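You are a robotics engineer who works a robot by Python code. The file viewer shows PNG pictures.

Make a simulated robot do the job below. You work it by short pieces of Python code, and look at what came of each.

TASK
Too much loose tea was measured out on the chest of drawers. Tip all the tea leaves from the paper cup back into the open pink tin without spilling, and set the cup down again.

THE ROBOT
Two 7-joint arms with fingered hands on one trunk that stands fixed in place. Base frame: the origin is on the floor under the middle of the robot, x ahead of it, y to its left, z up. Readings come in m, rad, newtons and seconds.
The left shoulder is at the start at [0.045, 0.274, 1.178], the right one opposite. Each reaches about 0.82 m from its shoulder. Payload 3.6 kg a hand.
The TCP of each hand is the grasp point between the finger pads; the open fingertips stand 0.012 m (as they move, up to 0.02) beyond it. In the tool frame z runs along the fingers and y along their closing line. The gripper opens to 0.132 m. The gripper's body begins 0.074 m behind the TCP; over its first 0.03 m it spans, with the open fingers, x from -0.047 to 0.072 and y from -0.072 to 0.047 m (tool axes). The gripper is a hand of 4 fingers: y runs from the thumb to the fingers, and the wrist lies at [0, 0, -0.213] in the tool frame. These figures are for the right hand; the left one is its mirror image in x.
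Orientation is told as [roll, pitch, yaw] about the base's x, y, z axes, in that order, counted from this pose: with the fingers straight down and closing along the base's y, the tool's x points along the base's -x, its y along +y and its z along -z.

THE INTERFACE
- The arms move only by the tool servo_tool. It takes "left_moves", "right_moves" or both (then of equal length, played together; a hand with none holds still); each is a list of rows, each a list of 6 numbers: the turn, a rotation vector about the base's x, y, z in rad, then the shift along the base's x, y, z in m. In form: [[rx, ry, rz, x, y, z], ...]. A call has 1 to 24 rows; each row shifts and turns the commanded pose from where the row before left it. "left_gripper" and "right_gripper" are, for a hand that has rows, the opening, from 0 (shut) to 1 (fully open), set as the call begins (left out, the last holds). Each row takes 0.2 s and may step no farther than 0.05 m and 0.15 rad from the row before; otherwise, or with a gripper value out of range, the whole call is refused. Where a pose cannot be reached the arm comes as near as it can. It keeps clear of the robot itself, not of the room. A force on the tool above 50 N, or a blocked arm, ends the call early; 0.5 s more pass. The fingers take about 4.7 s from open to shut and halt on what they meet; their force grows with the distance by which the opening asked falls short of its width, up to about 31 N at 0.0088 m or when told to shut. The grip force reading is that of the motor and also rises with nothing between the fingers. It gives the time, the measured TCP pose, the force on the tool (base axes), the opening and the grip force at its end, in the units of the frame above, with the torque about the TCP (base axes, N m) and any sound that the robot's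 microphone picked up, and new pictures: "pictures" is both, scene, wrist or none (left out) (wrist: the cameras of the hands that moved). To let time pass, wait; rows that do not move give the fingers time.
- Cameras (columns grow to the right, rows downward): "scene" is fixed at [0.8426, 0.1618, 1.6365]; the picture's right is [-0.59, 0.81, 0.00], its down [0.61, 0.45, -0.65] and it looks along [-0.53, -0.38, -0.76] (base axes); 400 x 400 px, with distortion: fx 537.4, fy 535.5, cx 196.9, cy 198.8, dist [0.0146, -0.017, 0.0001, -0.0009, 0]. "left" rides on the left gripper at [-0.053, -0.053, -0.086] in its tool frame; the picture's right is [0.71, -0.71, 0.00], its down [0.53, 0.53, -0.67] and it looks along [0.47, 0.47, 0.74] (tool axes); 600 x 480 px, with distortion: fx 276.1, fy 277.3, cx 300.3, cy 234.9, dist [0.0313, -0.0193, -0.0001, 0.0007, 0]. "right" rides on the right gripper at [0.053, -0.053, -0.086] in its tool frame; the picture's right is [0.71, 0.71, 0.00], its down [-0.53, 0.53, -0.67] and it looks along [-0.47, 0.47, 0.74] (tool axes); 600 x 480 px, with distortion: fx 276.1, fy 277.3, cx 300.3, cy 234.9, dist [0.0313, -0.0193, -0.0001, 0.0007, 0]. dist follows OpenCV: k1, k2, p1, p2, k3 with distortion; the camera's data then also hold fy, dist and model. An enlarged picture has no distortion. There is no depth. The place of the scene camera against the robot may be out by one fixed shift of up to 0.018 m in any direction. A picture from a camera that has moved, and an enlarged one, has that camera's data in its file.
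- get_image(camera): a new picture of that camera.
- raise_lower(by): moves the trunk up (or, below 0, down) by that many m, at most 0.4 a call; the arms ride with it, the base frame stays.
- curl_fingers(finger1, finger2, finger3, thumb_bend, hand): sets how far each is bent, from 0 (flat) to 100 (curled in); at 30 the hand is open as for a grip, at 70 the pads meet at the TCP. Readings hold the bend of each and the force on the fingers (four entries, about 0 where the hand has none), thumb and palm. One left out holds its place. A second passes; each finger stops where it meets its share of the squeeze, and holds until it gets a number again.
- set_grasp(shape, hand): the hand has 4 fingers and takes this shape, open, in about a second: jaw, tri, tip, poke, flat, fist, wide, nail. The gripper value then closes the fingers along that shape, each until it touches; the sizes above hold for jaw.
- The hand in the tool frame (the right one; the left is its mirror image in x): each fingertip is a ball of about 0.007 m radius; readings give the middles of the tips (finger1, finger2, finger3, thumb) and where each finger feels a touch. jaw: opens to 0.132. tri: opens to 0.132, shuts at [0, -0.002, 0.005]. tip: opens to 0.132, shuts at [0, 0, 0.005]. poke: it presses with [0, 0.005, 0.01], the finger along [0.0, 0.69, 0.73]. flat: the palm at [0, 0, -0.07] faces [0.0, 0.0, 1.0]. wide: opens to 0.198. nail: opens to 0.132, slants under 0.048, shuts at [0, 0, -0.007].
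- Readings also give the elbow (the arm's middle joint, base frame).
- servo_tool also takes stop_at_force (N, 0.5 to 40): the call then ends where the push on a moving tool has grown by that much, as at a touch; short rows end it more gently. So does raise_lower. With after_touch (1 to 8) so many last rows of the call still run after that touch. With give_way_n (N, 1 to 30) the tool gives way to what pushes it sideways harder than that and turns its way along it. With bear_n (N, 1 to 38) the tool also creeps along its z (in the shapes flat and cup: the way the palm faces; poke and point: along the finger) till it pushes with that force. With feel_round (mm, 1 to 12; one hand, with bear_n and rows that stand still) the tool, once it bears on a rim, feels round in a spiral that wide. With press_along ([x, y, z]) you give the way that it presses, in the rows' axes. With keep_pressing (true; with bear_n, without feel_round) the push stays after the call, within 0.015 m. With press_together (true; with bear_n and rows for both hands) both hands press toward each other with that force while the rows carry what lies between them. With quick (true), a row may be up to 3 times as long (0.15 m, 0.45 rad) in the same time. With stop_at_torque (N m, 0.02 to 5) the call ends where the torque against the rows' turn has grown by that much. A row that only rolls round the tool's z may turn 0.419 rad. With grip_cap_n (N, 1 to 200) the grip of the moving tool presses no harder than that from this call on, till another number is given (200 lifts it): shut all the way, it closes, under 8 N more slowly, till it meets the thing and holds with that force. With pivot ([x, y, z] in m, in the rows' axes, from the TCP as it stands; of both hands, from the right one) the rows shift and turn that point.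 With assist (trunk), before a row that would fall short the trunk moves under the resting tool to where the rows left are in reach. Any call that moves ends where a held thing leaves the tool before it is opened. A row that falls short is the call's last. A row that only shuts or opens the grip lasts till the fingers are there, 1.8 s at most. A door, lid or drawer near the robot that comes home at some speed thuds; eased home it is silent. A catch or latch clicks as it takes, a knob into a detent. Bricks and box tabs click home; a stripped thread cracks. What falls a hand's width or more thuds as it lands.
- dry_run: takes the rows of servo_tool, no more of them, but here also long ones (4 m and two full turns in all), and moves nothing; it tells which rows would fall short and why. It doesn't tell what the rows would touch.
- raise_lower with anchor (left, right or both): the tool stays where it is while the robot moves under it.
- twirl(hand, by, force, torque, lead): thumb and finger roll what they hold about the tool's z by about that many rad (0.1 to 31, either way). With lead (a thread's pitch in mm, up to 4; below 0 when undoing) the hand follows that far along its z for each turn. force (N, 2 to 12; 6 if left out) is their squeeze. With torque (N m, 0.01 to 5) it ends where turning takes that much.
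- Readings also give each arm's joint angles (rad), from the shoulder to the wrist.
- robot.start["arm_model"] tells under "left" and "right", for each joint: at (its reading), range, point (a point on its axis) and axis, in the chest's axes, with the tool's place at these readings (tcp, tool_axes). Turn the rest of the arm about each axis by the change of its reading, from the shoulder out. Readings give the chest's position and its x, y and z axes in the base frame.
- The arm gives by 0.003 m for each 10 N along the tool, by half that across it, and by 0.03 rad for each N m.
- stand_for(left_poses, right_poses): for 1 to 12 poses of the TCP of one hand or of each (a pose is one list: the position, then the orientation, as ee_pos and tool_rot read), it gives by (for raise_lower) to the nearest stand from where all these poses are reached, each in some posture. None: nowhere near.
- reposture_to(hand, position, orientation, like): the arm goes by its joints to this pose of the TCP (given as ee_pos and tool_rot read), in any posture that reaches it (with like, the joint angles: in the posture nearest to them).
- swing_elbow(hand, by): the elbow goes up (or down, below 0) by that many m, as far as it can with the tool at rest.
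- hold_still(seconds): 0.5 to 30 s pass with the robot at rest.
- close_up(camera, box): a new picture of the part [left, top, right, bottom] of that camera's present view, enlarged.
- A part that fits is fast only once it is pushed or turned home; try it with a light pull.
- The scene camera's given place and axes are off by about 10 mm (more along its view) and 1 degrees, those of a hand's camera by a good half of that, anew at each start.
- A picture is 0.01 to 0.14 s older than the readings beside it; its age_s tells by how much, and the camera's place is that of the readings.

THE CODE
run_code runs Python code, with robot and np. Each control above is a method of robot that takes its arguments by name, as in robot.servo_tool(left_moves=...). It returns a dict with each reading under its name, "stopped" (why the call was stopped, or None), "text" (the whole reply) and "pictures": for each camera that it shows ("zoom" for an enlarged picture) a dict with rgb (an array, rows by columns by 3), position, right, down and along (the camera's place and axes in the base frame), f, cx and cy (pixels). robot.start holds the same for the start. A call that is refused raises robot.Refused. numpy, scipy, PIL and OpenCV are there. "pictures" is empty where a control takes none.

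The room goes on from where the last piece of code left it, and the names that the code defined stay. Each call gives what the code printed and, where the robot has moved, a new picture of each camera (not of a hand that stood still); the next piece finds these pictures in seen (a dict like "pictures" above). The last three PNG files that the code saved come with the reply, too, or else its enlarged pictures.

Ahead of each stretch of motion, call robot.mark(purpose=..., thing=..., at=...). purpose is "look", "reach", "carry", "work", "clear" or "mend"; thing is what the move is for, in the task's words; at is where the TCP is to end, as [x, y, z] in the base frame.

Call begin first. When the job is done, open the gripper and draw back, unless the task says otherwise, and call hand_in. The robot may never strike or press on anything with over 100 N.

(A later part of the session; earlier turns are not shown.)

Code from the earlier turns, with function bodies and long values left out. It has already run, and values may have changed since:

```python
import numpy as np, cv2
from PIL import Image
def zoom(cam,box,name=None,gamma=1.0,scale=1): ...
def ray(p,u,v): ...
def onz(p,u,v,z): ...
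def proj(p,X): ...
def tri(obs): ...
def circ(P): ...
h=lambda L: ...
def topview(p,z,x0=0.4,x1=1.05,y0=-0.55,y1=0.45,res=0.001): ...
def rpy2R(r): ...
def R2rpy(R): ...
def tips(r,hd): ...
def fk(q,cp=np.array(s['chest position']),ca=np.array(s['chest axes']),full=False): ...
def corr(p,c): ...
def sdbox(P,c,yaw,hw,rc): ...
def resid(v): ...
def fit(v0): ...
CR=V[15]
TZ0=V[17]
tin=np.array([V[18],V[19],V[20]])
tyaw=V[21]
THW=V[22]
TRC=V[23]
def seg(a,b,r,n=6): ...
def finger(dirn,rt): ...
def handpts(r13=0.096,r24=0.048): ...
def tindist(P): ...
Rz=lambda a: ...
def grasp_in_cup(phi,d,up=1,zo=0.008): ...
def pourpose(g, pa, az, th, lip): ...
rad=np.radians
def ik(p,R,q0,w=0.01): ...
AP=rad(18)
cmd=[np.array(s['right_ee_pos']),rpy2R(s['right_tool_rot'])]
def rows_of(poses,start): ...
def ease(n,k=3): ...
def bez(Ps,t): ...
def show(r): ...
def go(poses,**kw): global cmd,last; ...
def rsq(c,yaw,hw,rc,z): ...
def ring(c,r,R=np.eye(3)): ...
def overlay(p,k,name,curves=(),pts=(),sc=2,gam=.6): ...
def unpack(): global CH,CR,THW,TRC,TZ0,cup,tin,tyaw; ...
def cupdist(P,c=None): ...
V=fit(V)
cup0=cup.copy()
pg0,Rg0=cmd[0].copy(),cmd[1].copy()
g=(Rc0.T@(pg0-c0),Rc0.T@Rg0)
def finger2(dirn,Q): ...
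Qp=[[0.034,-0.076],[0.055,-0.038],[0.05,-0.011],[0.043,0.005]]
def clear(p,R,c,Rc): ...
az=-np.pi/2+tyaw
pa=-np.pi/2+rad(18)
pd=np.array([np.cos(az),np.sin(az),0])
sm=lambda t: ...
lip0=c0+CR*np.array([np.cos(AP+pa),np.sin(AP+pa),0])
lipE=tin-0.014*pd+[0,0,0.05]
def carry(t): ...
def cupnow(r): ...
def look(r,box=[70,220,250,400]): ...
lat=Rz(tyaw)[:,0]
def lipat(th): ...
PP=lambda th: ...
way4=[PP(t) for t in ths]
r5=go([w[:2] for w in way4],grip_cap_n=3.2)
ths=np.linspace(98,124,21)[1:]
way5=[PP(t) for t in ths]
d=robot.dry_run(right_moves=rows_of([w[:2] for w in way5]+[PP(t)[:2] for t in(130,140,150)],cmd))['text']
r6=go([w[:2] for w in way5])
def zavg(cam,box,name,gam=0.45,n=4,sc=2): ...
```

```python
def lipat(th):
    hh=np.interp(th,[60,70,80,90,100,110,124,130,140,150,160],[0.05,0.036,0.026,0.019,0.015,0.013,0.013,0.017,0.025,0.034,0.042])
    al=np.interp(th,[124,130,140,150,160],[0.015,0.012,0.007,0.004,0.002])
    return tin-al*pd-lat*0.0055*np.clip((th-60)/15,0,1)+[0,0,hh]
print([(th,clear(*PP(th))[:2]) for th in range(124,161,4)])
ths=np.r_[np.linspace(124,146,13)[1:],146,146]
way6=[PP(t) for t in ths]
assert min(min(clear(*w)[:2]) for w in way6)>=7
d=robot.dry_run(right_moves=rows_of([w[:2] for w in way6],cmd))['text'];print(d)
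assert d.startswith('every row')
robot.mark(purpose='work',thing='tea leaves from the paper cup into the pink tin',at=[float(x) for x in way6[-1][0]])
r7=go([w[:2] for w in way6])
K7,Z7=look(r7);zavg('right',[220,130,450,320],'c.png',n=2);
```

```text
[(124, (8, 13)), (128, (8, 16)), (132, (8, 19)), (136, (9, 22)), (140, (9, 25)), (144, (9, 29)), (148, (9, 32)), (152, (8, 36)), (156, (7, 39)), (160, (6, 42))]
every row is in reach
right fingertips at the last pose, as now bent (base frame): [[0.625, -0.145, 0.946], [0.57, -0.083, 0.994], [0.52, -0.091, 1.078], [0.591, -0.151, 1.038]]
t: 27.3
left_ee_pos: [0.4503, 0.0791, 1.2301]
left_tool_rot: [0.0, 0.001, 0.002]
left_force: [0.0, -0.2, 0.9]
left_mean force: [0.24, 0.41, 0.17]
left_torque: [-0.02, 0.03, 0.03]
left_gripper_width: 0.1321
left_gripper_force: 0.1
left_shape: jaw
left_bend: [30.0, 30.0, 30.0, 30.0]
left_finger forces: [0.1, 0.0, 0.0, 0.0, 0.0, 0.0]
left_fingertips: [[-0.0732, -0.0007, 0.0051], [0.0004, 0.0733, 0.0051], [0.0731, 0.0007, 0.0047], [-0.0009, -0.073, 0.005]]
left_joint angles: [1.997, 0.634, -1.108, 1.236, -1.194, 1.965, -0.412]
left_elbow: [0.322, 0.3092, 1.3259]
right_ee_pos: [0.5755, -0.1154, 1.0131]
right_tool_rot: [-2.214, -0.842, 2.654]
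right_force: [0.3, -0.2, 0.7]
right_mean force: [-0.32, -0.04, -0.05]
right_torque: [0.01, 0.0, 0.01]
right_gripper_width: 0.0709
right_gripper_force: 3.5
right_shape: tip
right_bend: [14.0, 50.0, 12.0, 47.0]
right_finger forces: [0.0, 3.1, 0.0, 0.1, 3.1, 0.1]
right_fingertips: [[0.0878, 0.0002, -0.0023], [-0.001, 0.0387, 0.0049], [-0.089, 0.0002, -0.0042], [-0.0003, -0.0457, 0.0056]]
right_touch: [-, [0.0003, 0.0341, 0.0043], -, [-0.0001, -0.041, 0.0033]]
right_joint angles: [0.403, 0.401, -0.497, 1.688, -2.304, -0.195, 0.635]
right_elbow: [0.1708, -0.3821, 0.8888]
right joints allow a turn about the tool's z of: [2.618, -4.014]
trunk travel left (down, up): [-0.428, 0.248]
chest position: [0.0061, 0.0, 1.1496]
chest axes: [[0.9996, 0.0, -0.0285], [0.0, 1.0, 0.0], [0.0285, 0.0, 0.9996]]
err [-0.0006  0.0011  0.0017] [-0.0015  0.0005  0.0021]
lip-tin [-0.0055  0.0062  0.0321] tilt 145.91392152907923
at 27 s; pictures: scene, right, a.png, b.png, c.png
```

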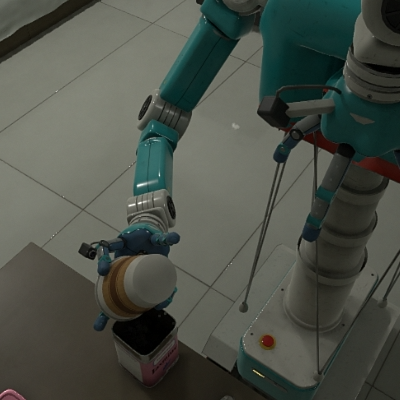

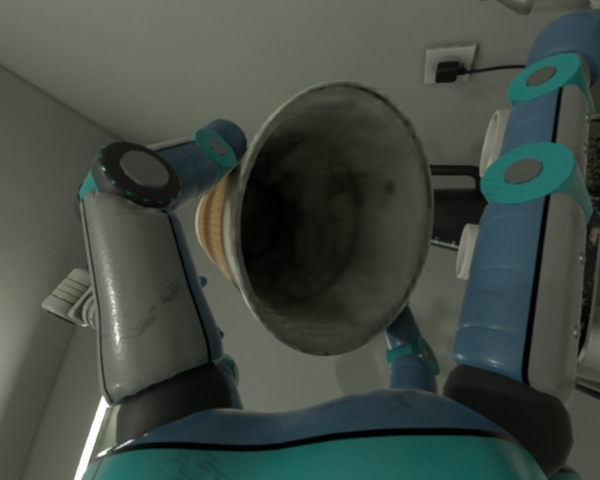

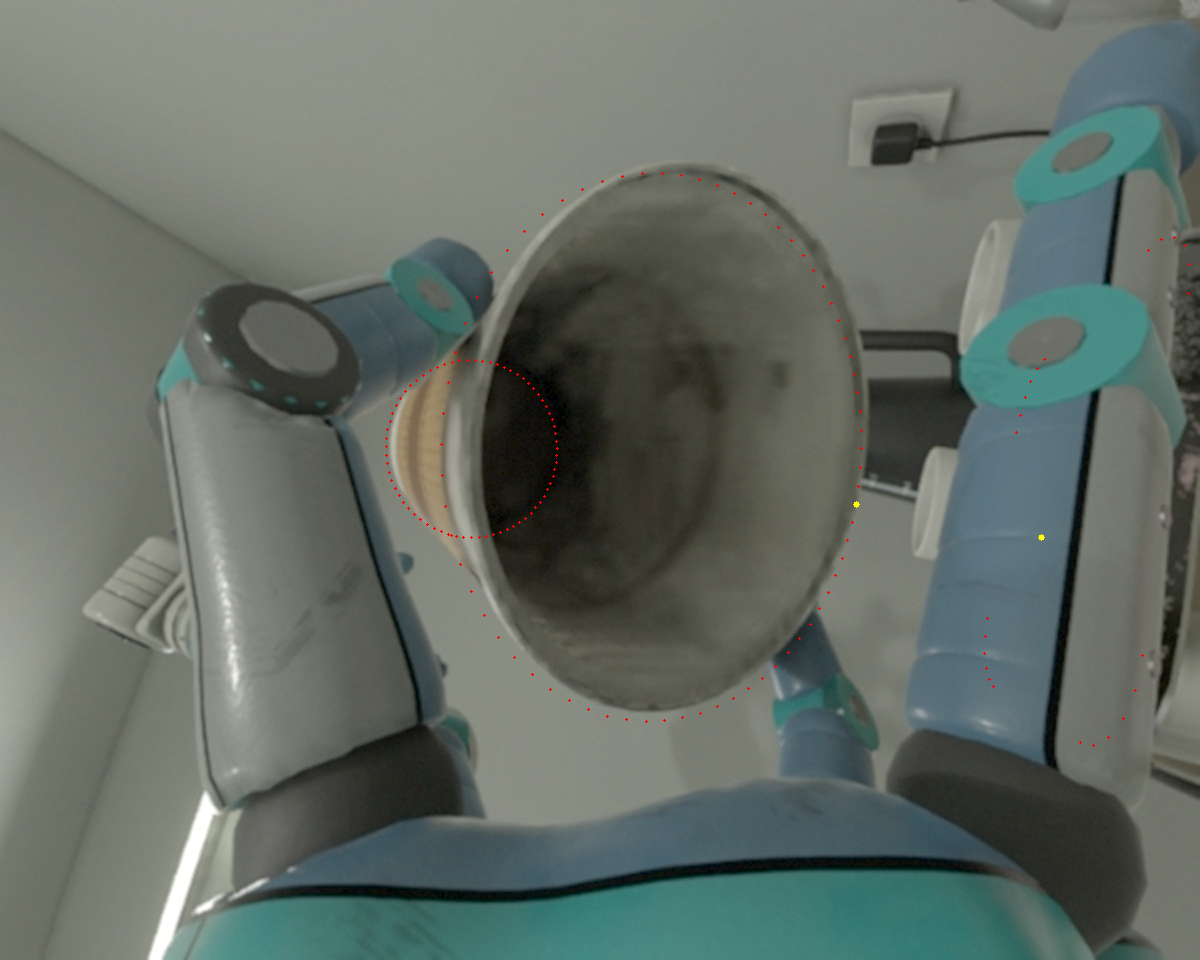

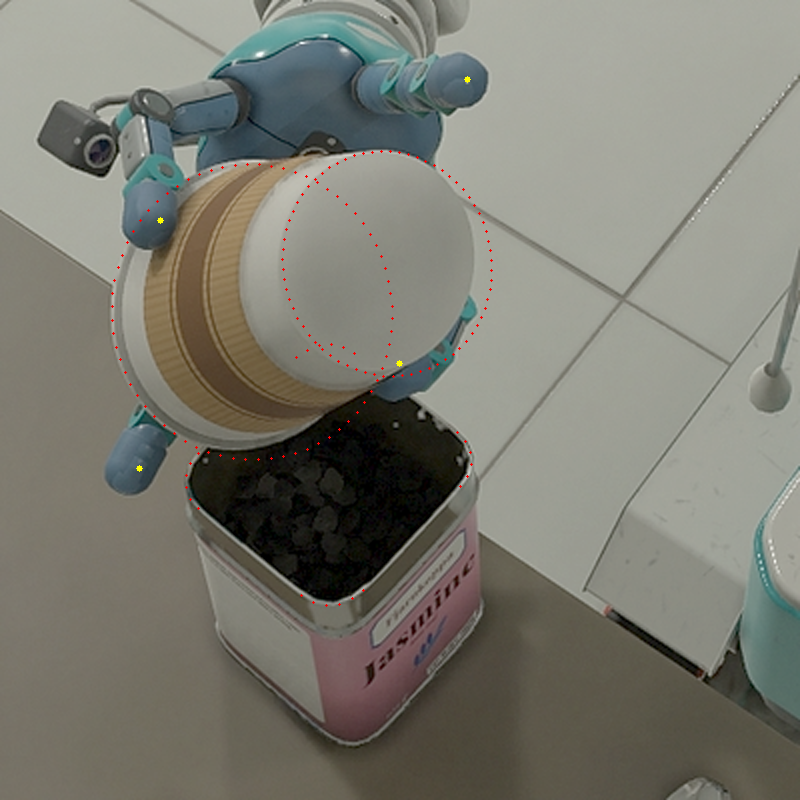

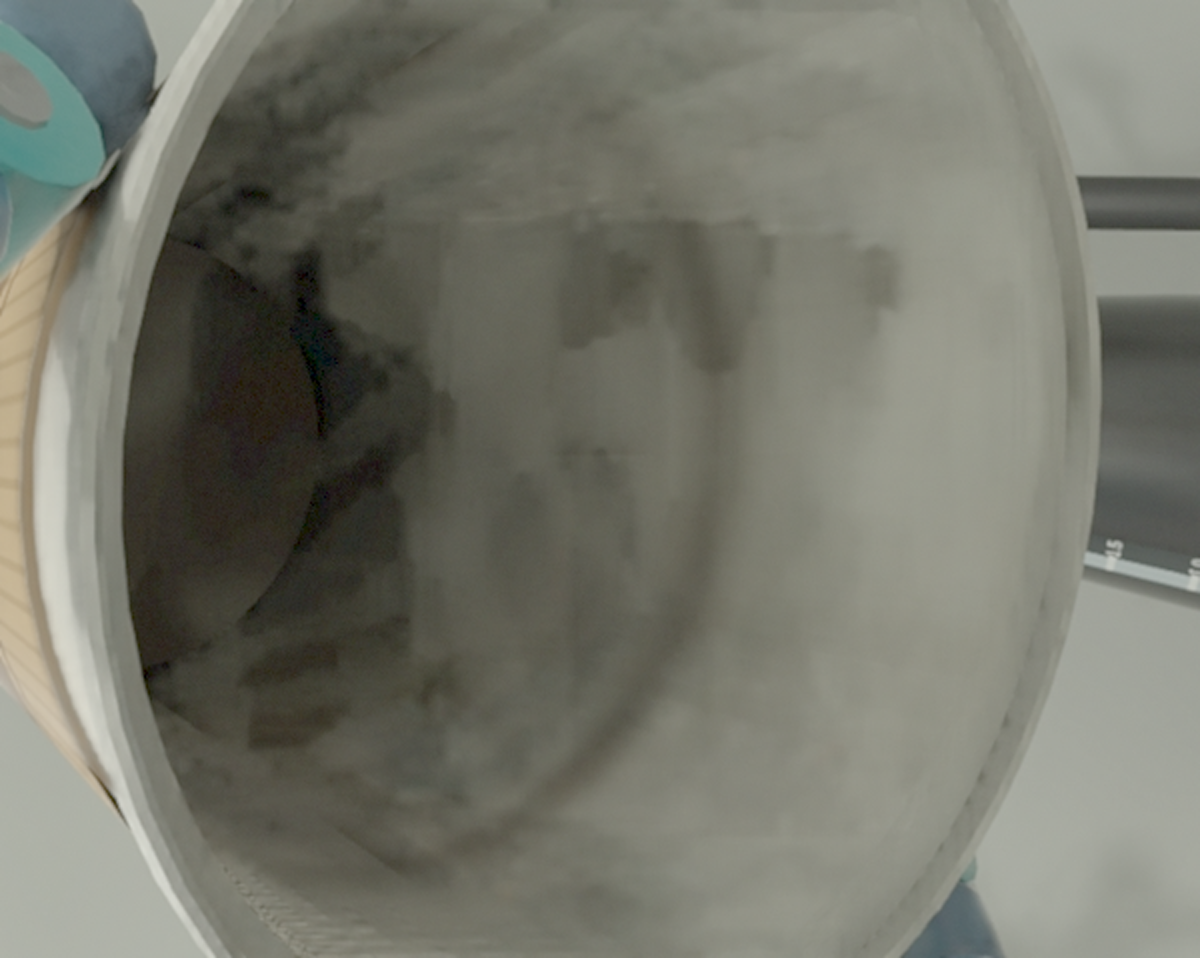

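```python
l146=lipat(146);lipB=lipE+[0,-0.005,0.008]
way7=[pourpose(g,pa,az,rad(146+(60-146)*t),l146+(lipB-l146)*t) for t in ease(13,2)]
print([clear(*w)[:2] for w in way7])
rw=np.array(rows_of([w[:2] for w in way7],cmd));print(np.linalg.norm(rw[:,:3],axis=1).max())
robot.mark(purpose='carry',thing='paper cup',at=[float(x) for x in pg0])
r8=go([w[:2] for w in way7])
K8,Z8=look(r8);zavg('right',[220,130,450,320],'c.png',n=2);
```

```text
[(13, 32), (21, 34), (30, 36), (35, 38), (37, 41), (39, 43), (40, 45), (39, 48), (37, 50), (35, 50), (33, 48), (31, 45), (31, 43)]
0.12508192972626064
t: 30.3
left_ee_pos: [0.4504, 0.0792, 1.2301]
left_tool_rot: [0.0, 0.001, 0.0]
left_force: [-0.1, -0.2, 0.0]
left_torque: [-0.03, 0.04, -0.01]
left_gripper_width: 0.1321
left_gripper_force: 0.2
left_shape: jaw
left_bend: [30.0, 30.0, 30.0, 30.0]
left_finger forces: [0.0, 0.1, 0.0, 0.0, 0.0, 0.0]
left_fingertips: [[-0.0732, -0.0007, 0.0051], [0.0004, 0.0733, 0.0051], [0.0731, 0.0007, 0.0047], [-0.0009, -0.073, 0.005]]
left_joint angles: [1.997, 0.634, -1.108, 1.236, -1.194, 1.965, -0.412]
left_elbow: [0.322, 0.3092, 1.3259]
right_ee_pos: [0.5871, -0.046, 1.0181]
right_tool_rot: [-0.996, 0.216, 2.165]
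right_force: [0.3, -0.4, -0.6]
right_torque: [0.0, 0.02, 0.0]
right_gripper_width: 0.0709
right_gripper_force: 3.6
right_shape: tip
right_bend: [14.0, 50.0, 12.0, 47.0]
right_finger forces: [0.0, 3.1, 0.0, 0.1, 2.9, 0.0]
right_fingertips: [[0.0878, 0.0002, -0.0023], [-0.001, 0.0387, 0.0049], [-0.089, 0.0002, -0.0042], [-0.0003, -0.0457, 0.0056]]
right_touch: [-, [-0.0005, 0.034, 0.0035], -, [-0.0007, -0.0414, 0.0028]]
right_joint angles: [0.93, 0.421, -0.635, 1.826, -2.723, 1.29, 0.37]
right_elbow: [0.3021, -0.3484, 0.9978]
right joints allow a turn about the tool's z of: [2.793, -5.061]
trunk travel left (down, up): [-0.428, 0.248]
chest position: [0.0063, 0.0001, 1.1495]
chest axes: [[0.9996, 0.0, -0.0287], [0.0, 1.0, -0.0001], [0.0287, 0.0001, 0.9996]]
err [-0.0008 -0.0015  0.0013] [-0.0062  0.003  -0.002 ]
lip-tin [0.0004 0.0073 0.0596] tilt 59.634005657165574
at 30 s; pictures: scene, right, a.png, b.png, c.png
```

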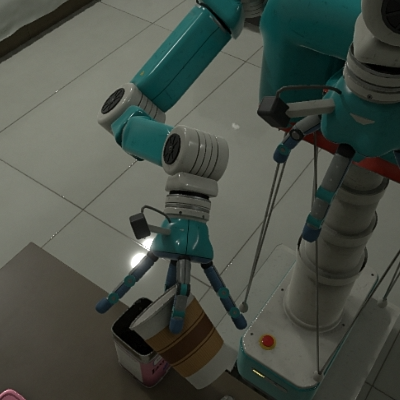

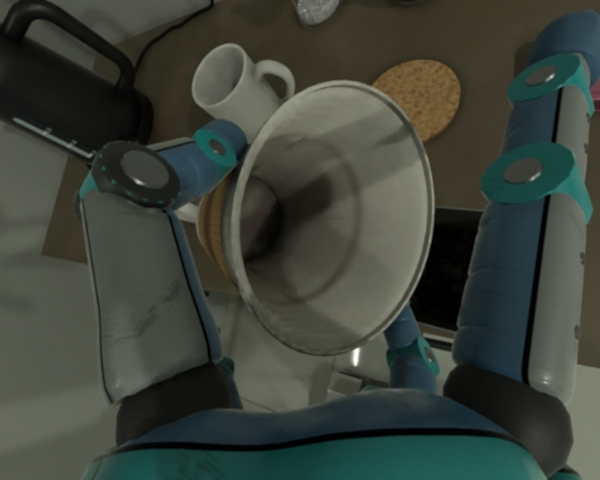

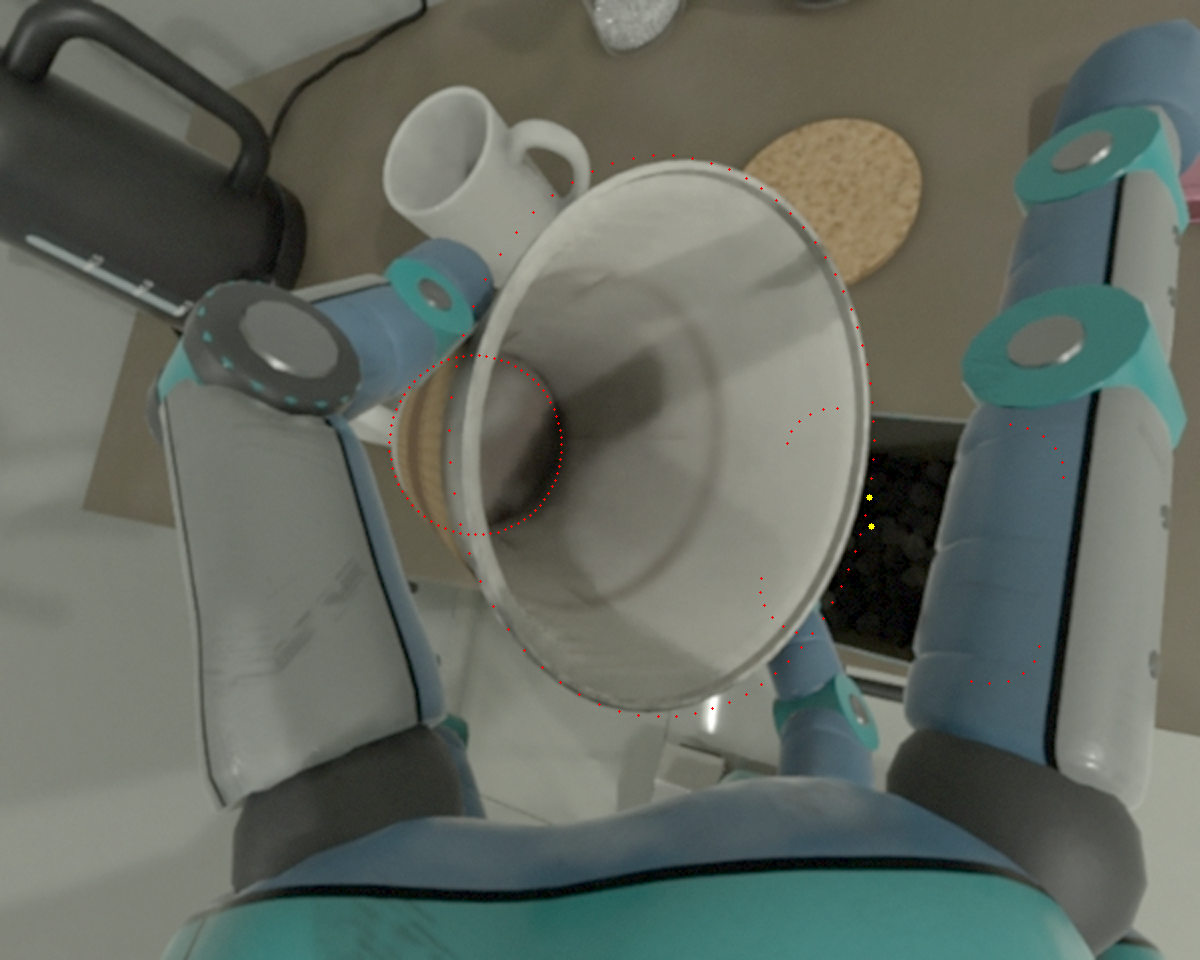

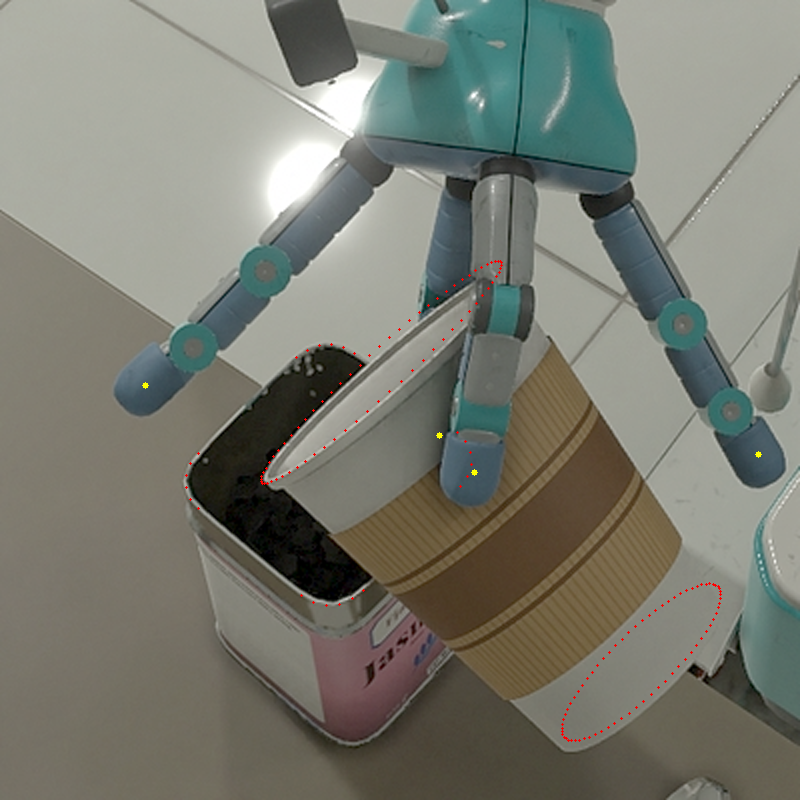

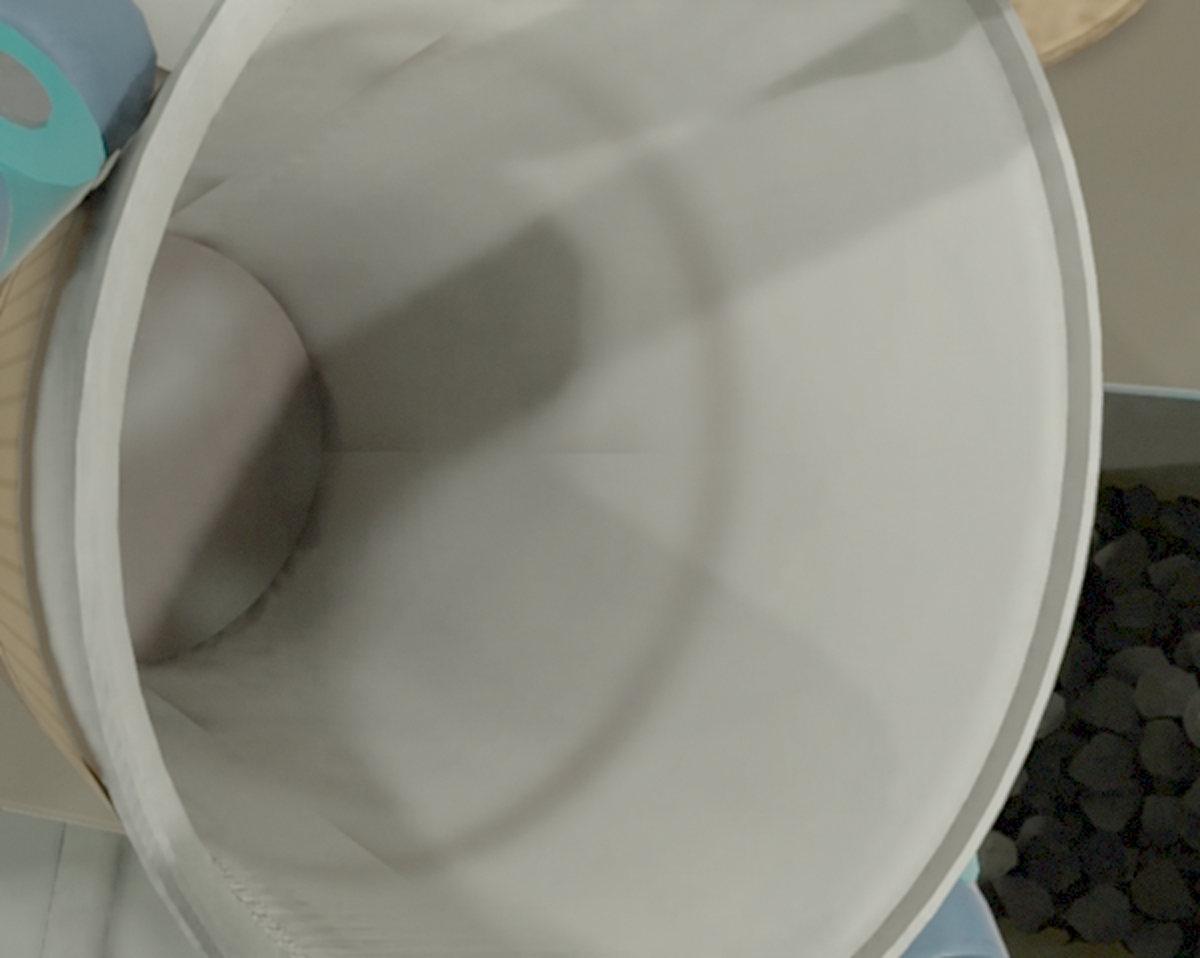

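```python
def back(t):
    lip=bez([lip0+[0,0,0.007],lip0+[0,0,0.105],lip0+[0,0,0.175],lipB+[0.005,-0.03,0.05],lipB],t)
    u=np.clip((t-0.12)/0.88,0,1)
    return pourpose(g,pa,AP+pa+(az-AP-pa)*sm(u),rad(60)*(0.5*sm(u)+0.5*u),lip)
way8=[back(1-t) for t in ease(18,3)]
print([clear(*w) for w in way8])
assert min(min(clear(*w)[:2]) for w in way8)>=14
d=robot.dry_run(right_moves=rows_of([w[:2] for w in way8],cmd))['text'];assert d.startswith('every row'),d
robot.mark(purpose='carry',thing='paper cup',at=[float(x) for x in pg0])
r9=go([w[:2] for w in way8])
if not r9['stopped']:
    r10=go([(pg0+[0,0,z],Rg0) for z in(0.004,0.002,0.0005,-0.0007)],stop_at_force=2.0)
K9,Z9=look(last,[0,220,180,400])
```

```text
[(34, 46, 130), (42, 49, 136), (53, 50, 142), (63, 46, 148), (71, 40, 151), (78, 39, 151), (75, 38, 150), (68, 34, 146), (59, 33, 140), (53, 35, 131), (55, 23, 120), (63, 20, 107), (60, 32, 91), (44, 40, 73), (31, 42, 53), (26, 41, 31), (25, 39, 15), (25, 38, 7)]
t: 34.3
left_ee_pos: [0.4503, 0.079, 1.2301]
left_tool_rot: [0.0, 0.001, 0.0]
left_force: [-0.2, 0.1, 0.3]
left_torque: [0.02, -0.01, -0.03]
left_gripper_width: 0.1321
left_gripper_force: 0.1
left_shape: jaw
left_bend: [30.0, 30.0, 30.0, 30.0]
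left_finger forces: [0.1, 0.0, 0.1, 0.1, 0.0, 0.1]
left_fingertips: [[-0.0732, -0.0007, 0.0051], [0.0004, 0.0733, 0.0051], [0.0731, 0.0007, 0.0047], [-0.0009, -0.073, 0.005]]
left_joint angles: [1.997, 0.634, -1.108, 1.236, -1.194, 1.965, -0.412]
left_elbow: [0.322, 0.3092, 1.3259]
right_ee_pos: [0.6393, -0.2143, 0.9132]
right_tool_rot: [0.006, 0.871, -2.824]
right_force: [0.5, -1.0, -0.5]
right_torque: [-0.02, -0.02, 0.01]
right_gripper_width: 0.0709
right_gripper_force: 3.2
right_shape: tip
right_bend: [14.0, 50.0, 12.0, 47.0]
right_finger forces: [0.0, 3.0, 0.0, 0.0, 3.1, 0.1]
right_fingertips: [[0.0878, 0.0002, -0.0023], [-0.001, 0.0387, 0.0049], [-0.089, 0.0002, -0.0042], [-0.0003, -0.0457, 0.0056]]
right_touch: [-, [-0.0003, 0.034, 0.0043], -, [-0.0009, -0.041, 0.0033]]
right_joint angles: [0.894, 0.827, -0.845, 1.632, -2.468, 0.916, -0.899]
right_elbow: [0.2704, -0.4595, 1.0381]
right joints allow a turn about the tool's z of: [4.712, -3.491]
trunk travel left (down, up): [-0.428, 0.248]
chest position: [0.0062, -0.0001, 1.1495]
chest axes: [[0.9996, 0.0, -0.0286], [0.0, 1.0, 0.0001], [0.0286, -0.0001, 0.9996]]
err [0.0013 0.0012 0.0015] [-0.0042  0.0004 -0.0012]
t: 35.7
left_ee_pos: [0.4503, 0.0791, 1.2301]
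left_tool_rot: [0.0, 0.001, 0.0]
left_force: [0.3, -1.0, 0.0]
left_torque: [0.0, 0.0, -0.01]
left_gripper_width: 0.1321
left_gripper_force: 0.1
left_shape: jaw
left_bend: [30.0, 30.0, 30.0, 30.0]
left_finger forces: [0.0, 0.0, 0.0, 0.1, 0.1, 0.0]
left_fingertips: [[-0.0732, -0.0007, 0.0051], [0.0004, 0.0733, 0.0051], [0.0731, 0.0007, 0.0047], [-0.0009, -0.073, 0.005]]
left_joint angles: [1.997, 0.634, -1.108, 1.236, -1.194, 1.965, -0.412]
left_elbow: [0.322, 0.3092, 1.3259]
right_ee_pos: [0.638, -0.2164, 0.905]
right_tool_rot: [0.006, 0.871, -2.824]
right_force: [-0.5, -1.2, 0.3]
right_torque: [0.01, -0.01, -0.01]
right_gripper_width: 0.0709
right_gripper_force: 3.4
right_shape: tip
right_bend: [14.0, 50.0, 12.0, 47.0]
right_finger forces: [0.0, 3.1, 0.1, 0.0, 2.9, 0.1]
right_fingertips: [[0.0878, 0.0002, -0.0023], [-0.001, 0.0387, 0.0049], [-0.089, 0.0002, -0.0042], [-0.0003, -0.0457, 0.0056]]
right_touch: [-, [0.0005, 0.0337, 0.0035], -, [0.0004, -0.0415, 0.0029]]
right_joint angles: [0.881, 0.824, -0.848, 1.625, -2.48, 0.904, -0.897]
right_elbow: [0.2676, -0.461, 1.0342]
right joints allow a turn about the tool's z of: [4.712, -3.491]
trunk travel left (down, up): [-0.428, 0.248]
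chest position: [0.0062, 0.0, 1.1495]
chest axes: [[0.9996, 0.0, -0.0286], [0.0, 1.0, 0.0], [0.0286, 0.0, 0.9996]]
err [ 0.     -0.0009  0.001 ] [-0.0042  0.0004 -0.0012]
lip-tin [ 0.0649 -0.0647 -0.0009] tilt 0.24087939325076144
at 36 s; pictures: scene, right, a.png, b.png
```

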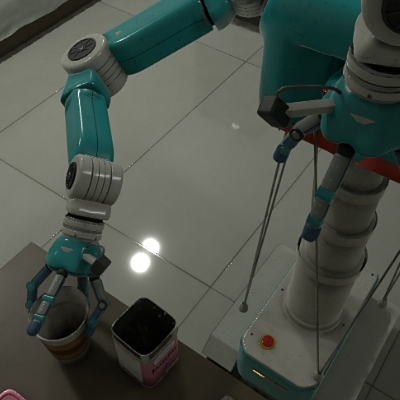

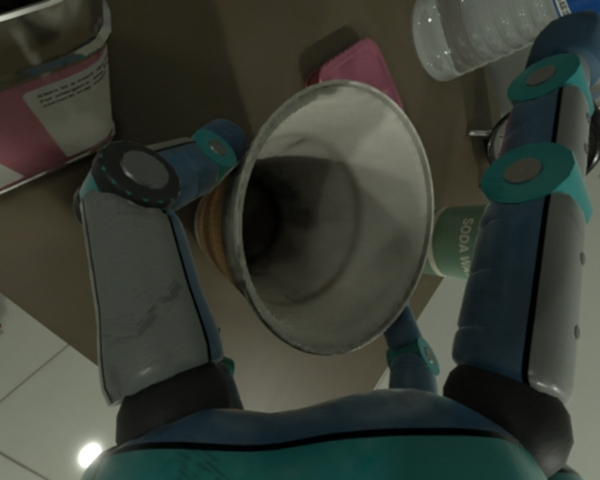

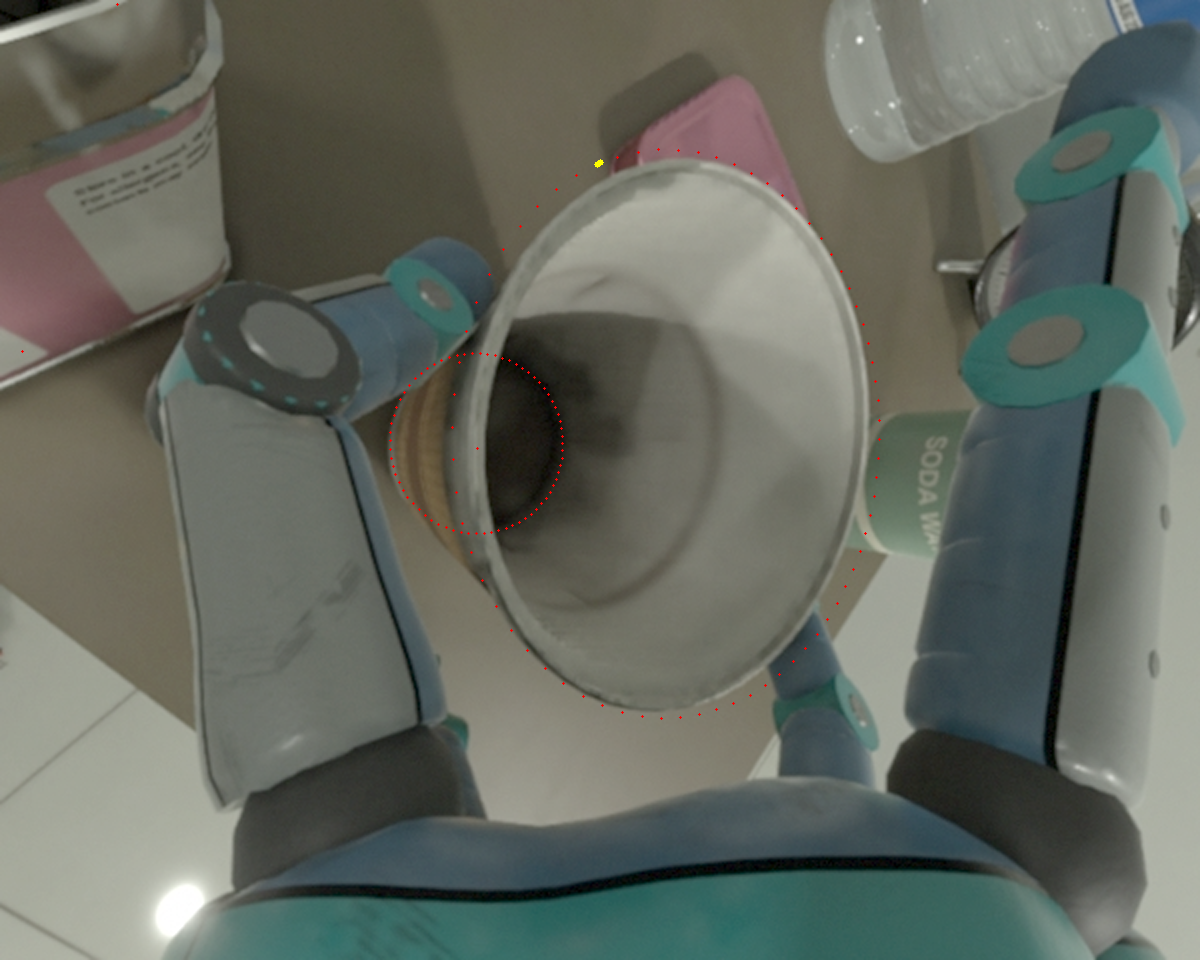

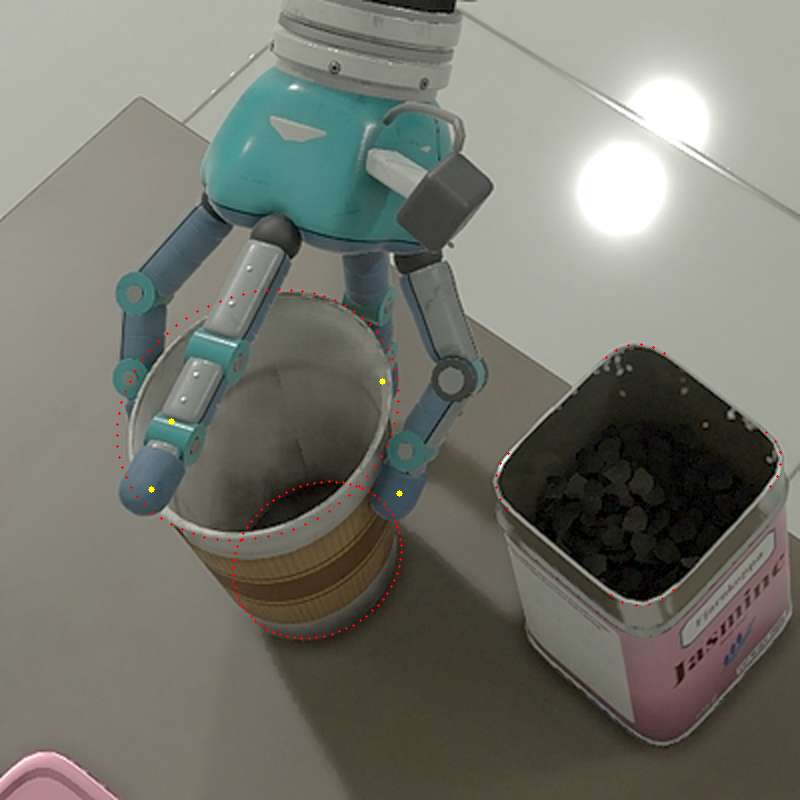

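```python
pend=pg0-0.17*Rg0[:,2]+[0,0,0.06]
robot.mark(purpose='clear',thing='paper cup',at=[float(x) for x in pend])
r11=go([tuple(cmd)],right_gripper=0.83)
assert r11['right_gripper_width']>0.098
p0=cmd[0].copy()
r12=go([(bez([p0,p0-0.11*Rg0[:,2],pend],t),Rg0) for t in ease(10,3)])
cv=[ring(cup0,CR),ring(np.r_[cup0[:2],TZ0],V[16]),rsq(tin,tyaw,THW,TRC,tin[2])]
overlay(zoom('scene',[0,220,200,400]),'s','a.png',cv)
overlay(robot.get_image(camera='right')['pictures']['right'],'r','b.png')
zavg('scene',[120,200,400,400],'c.png',0.7,n=1);
```

```text
t: 37.3
left_ee_pos: [0.4504, 0.079, 1.2301]
left_tool_rot: [0.0, 0.001, 0.0]
left_force: [-0.4, -0.6, 1.0]
left_mean force: [0.08, -0.04, -0.04]
left_torque: [-0.01, 0.0, -0.03]
left_gripper_width: 0.1321
left_gripper_force: 0.2
left_shape: jaw
left_bend: [30.0, 30.0, 30.0, 30.0]
left_finger forces: [0.0, 0.0, 0.0, 0.0, 0.1, 0.1]
left_fingertips: [[-0.0732, -0.0007, 0.0051], [0.0004, 0.0733, 0.0051], [0.0731, 0.0007, 0.0047], [-0.0009, -0.073, 0.005]]
left_joint angles: [1.997, 0.634, -1.108, 1.236, -1.194, 1.965, -0.412]
left_elbow: [0.322, 0.3092, 1.3259]
right_ee_pos: [0.6379, -0.2162, 0.9046]
right_tool_rot: [0.006, 0.871, -2.824]
right_force: [0.0, -0.4, 0.2]
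right_mean force: [0.28, -0.05, 0.33]
right_torque: [0.01, -0.04, 0.02]
right_gripper_width: 0.1093
right_gripper_force: 0.1
right_shape: tip
right_bend: [6.0, 37.0, 5.0, 37.0]
right_finger forces: [0.0, 0.1, 0.0, 0.1, 0.0, 0.1]
right_fingertips: [[0.0964, -0.0005, -0.0089], [-0.0003, 0.061, 0.0052], [-0.0962, 0.0, -0.0088], [-0.0006, -0.0627, 0.0051]]
right_joint angles: [0.881, 0.822, -0.848, 1.625, -2.48, 0.904, -0.897]
right_elbow: [0.2676, -0.461, 1.0342]
right joints allow a turn about the tool's z of: [4.712, -3.491]
trunk travel left (down, up): [-0.428, 0.248]
chest position: [0.0063, 0.0, 1.1495]
chest axes: [[0.9996, 0.0, -0.0286], [0.0, 1.0, 0.0], [0.0286, 0.0, 0.9996]]
err [-0.0001 -0.0007  0.0006] [-0.0042  0.0004 -0.0012]
t: 39.7
left_ee_pos: [0.4502, 0.0791, 1.2301]
left_tool_rot: [0.0, 0.001, 0.0]
left_force: [-0.6, 0.8, 0.5]
left_torque: [0.01, 0.02, 0.02]
left_gripper_width: 0.1321
left_gripper_force: 0.0
left_shape: jaw
left_bend: [30.0, 30.0, 30.0, 30.0]
left_finger forces: [0.1, 0.1, 0.1, 0.0, 0.0, 0.0]
left_fingertips: [[-0.0732, -0.0007, 0.0051], [0.0004, 0.0733, 0.0051], [0.0731, 0.0007, 0.0047], [-0.0009, -0.073, 0.005]]
left_joint angles: [1.997, 0.634, -1.108, 1.236, -1.194, 1.965, -0.412]
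left_elbow: [0.322, 0.3092, 1.3259]
right_ee_pos: [0.5142, -0.2555, 1.0748]
right_tool_rot: [0.006, 0.869, -2.825]
right_force: [-0.6, 0.4, 0.8]
right_torque: [0.02, -0.01, 0.0]
right_gripper_width: 0.1092
right_gripper_force: 0.0
right_shape: tip
right_bend: [6.0, 37.0, 5.0, 37.0]
right_finger forces: [0.0, 0.0, 0.0, 0.1, 0.1, 0.1]
right_fingertips: [[0.0964, -0.0005, -0.0089], [-0.0003, 0.061, 0.0052], [-0.0962, 0.0, -0.0088], [-0.0006, -0.0627, 0.0051]]
right_joint angles: [0.929, 1.248, -0.585, 2.213, -2.126, 1.236, -0.742]
right_elbow: [0.2111, -0.542, 1.1321]
right joints allow a turn about the tool's z of: [4.538, -2.443]
trunk travel left (down, up): [-0.428, 0.248]
chest position: [0.0061, 0.0, 1.1495]
chest axes: [[0.9996, 0.0, -0.0285], [0.0, 1.0, 0.0], [0.0285, 0.0, 0.9996]]
err [0.0001 0.0002 0.0008] [-0.0048  0.0023 -0.0022]
at 40 s; pictures: scene, right, a.png, b.png, c.png
```

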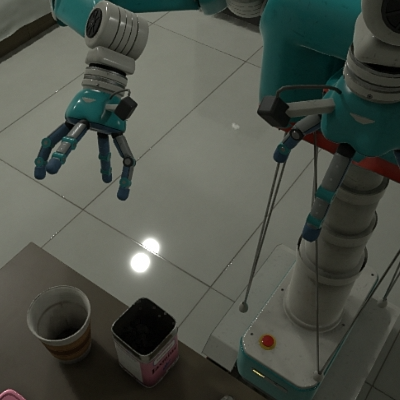

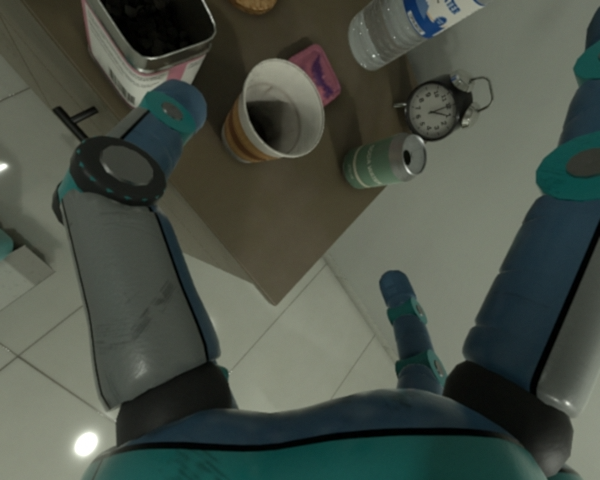

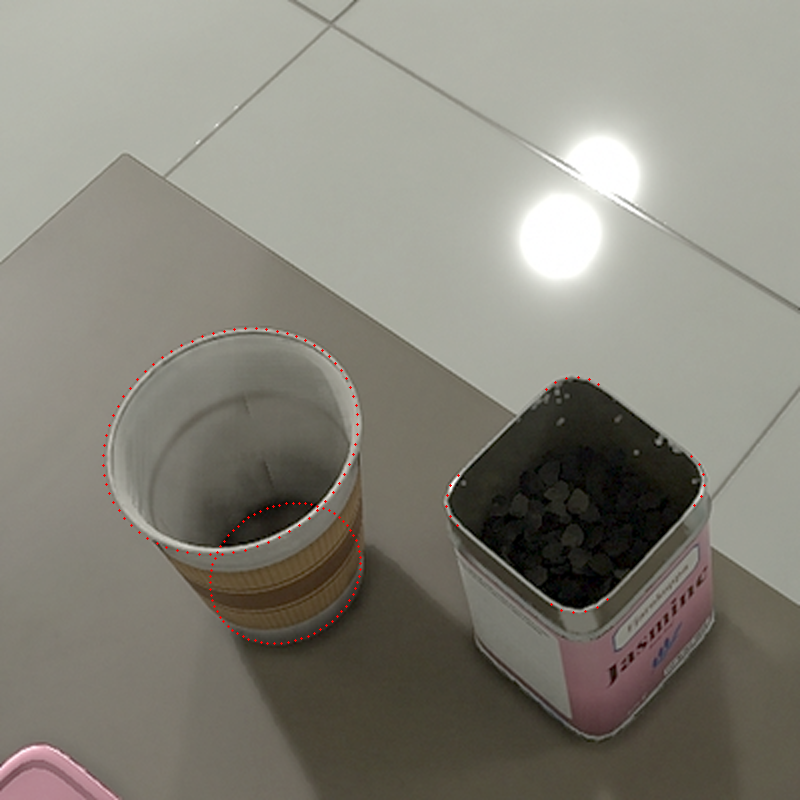

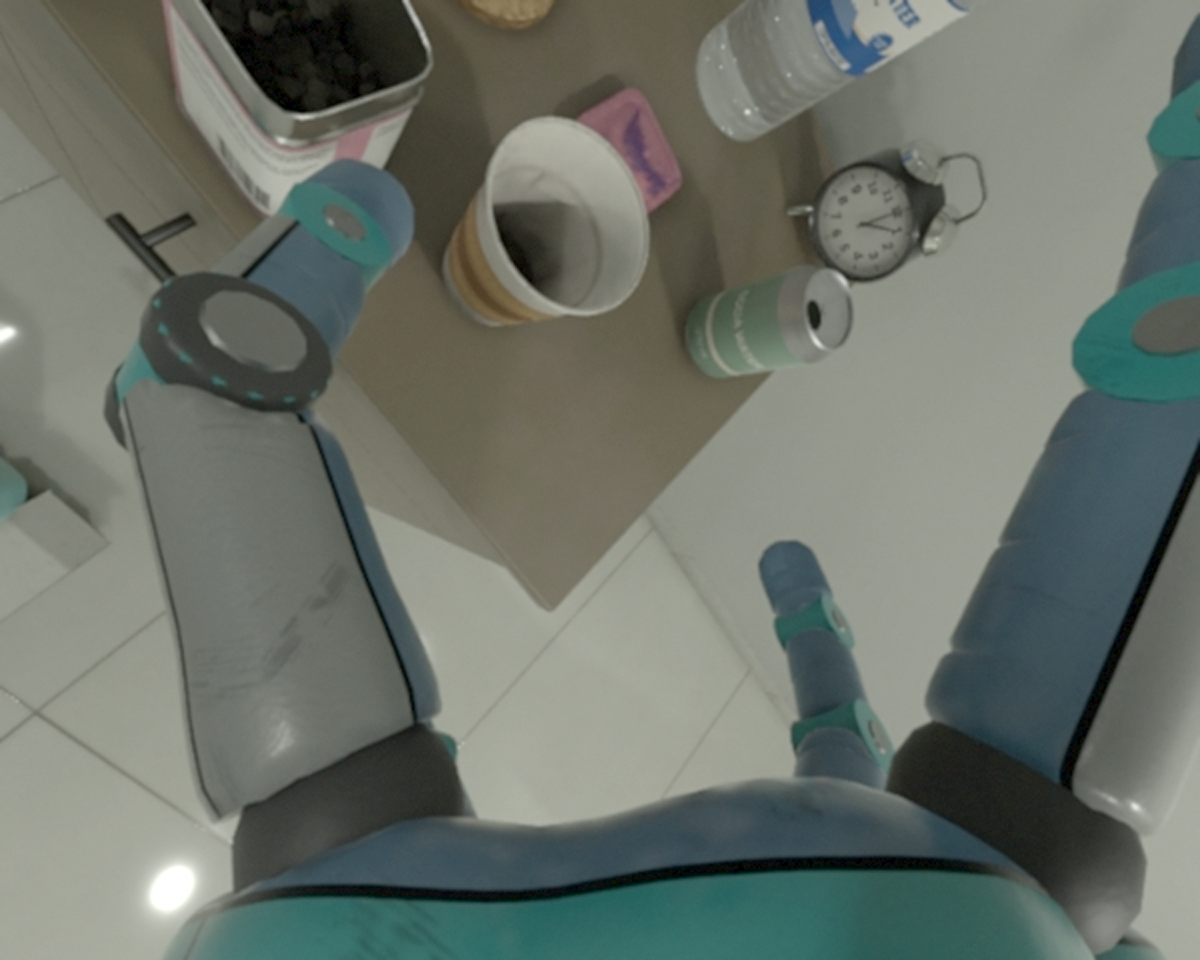

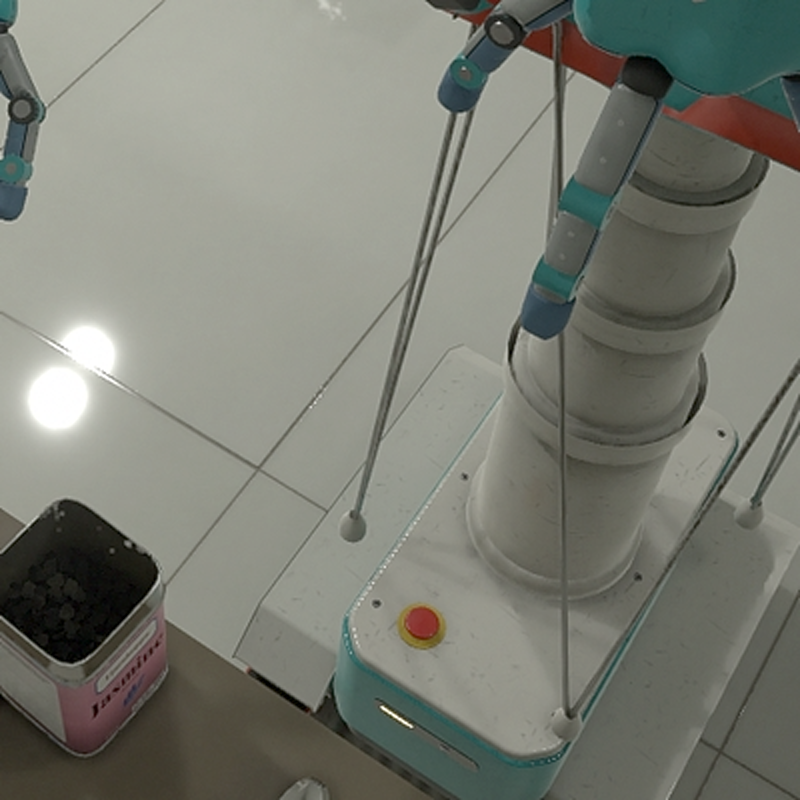

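```python
zavg('right',[210,55,345,165],'a.png',0.5,n=2);zavg('right',[20,0,240,176],'b.png',0.6,n=1);zavg('scene',[15,275,115,375],'c.png',0.5,n=2);
```

```text
at 40 s; pictures: a.png, b.png, c.png
```

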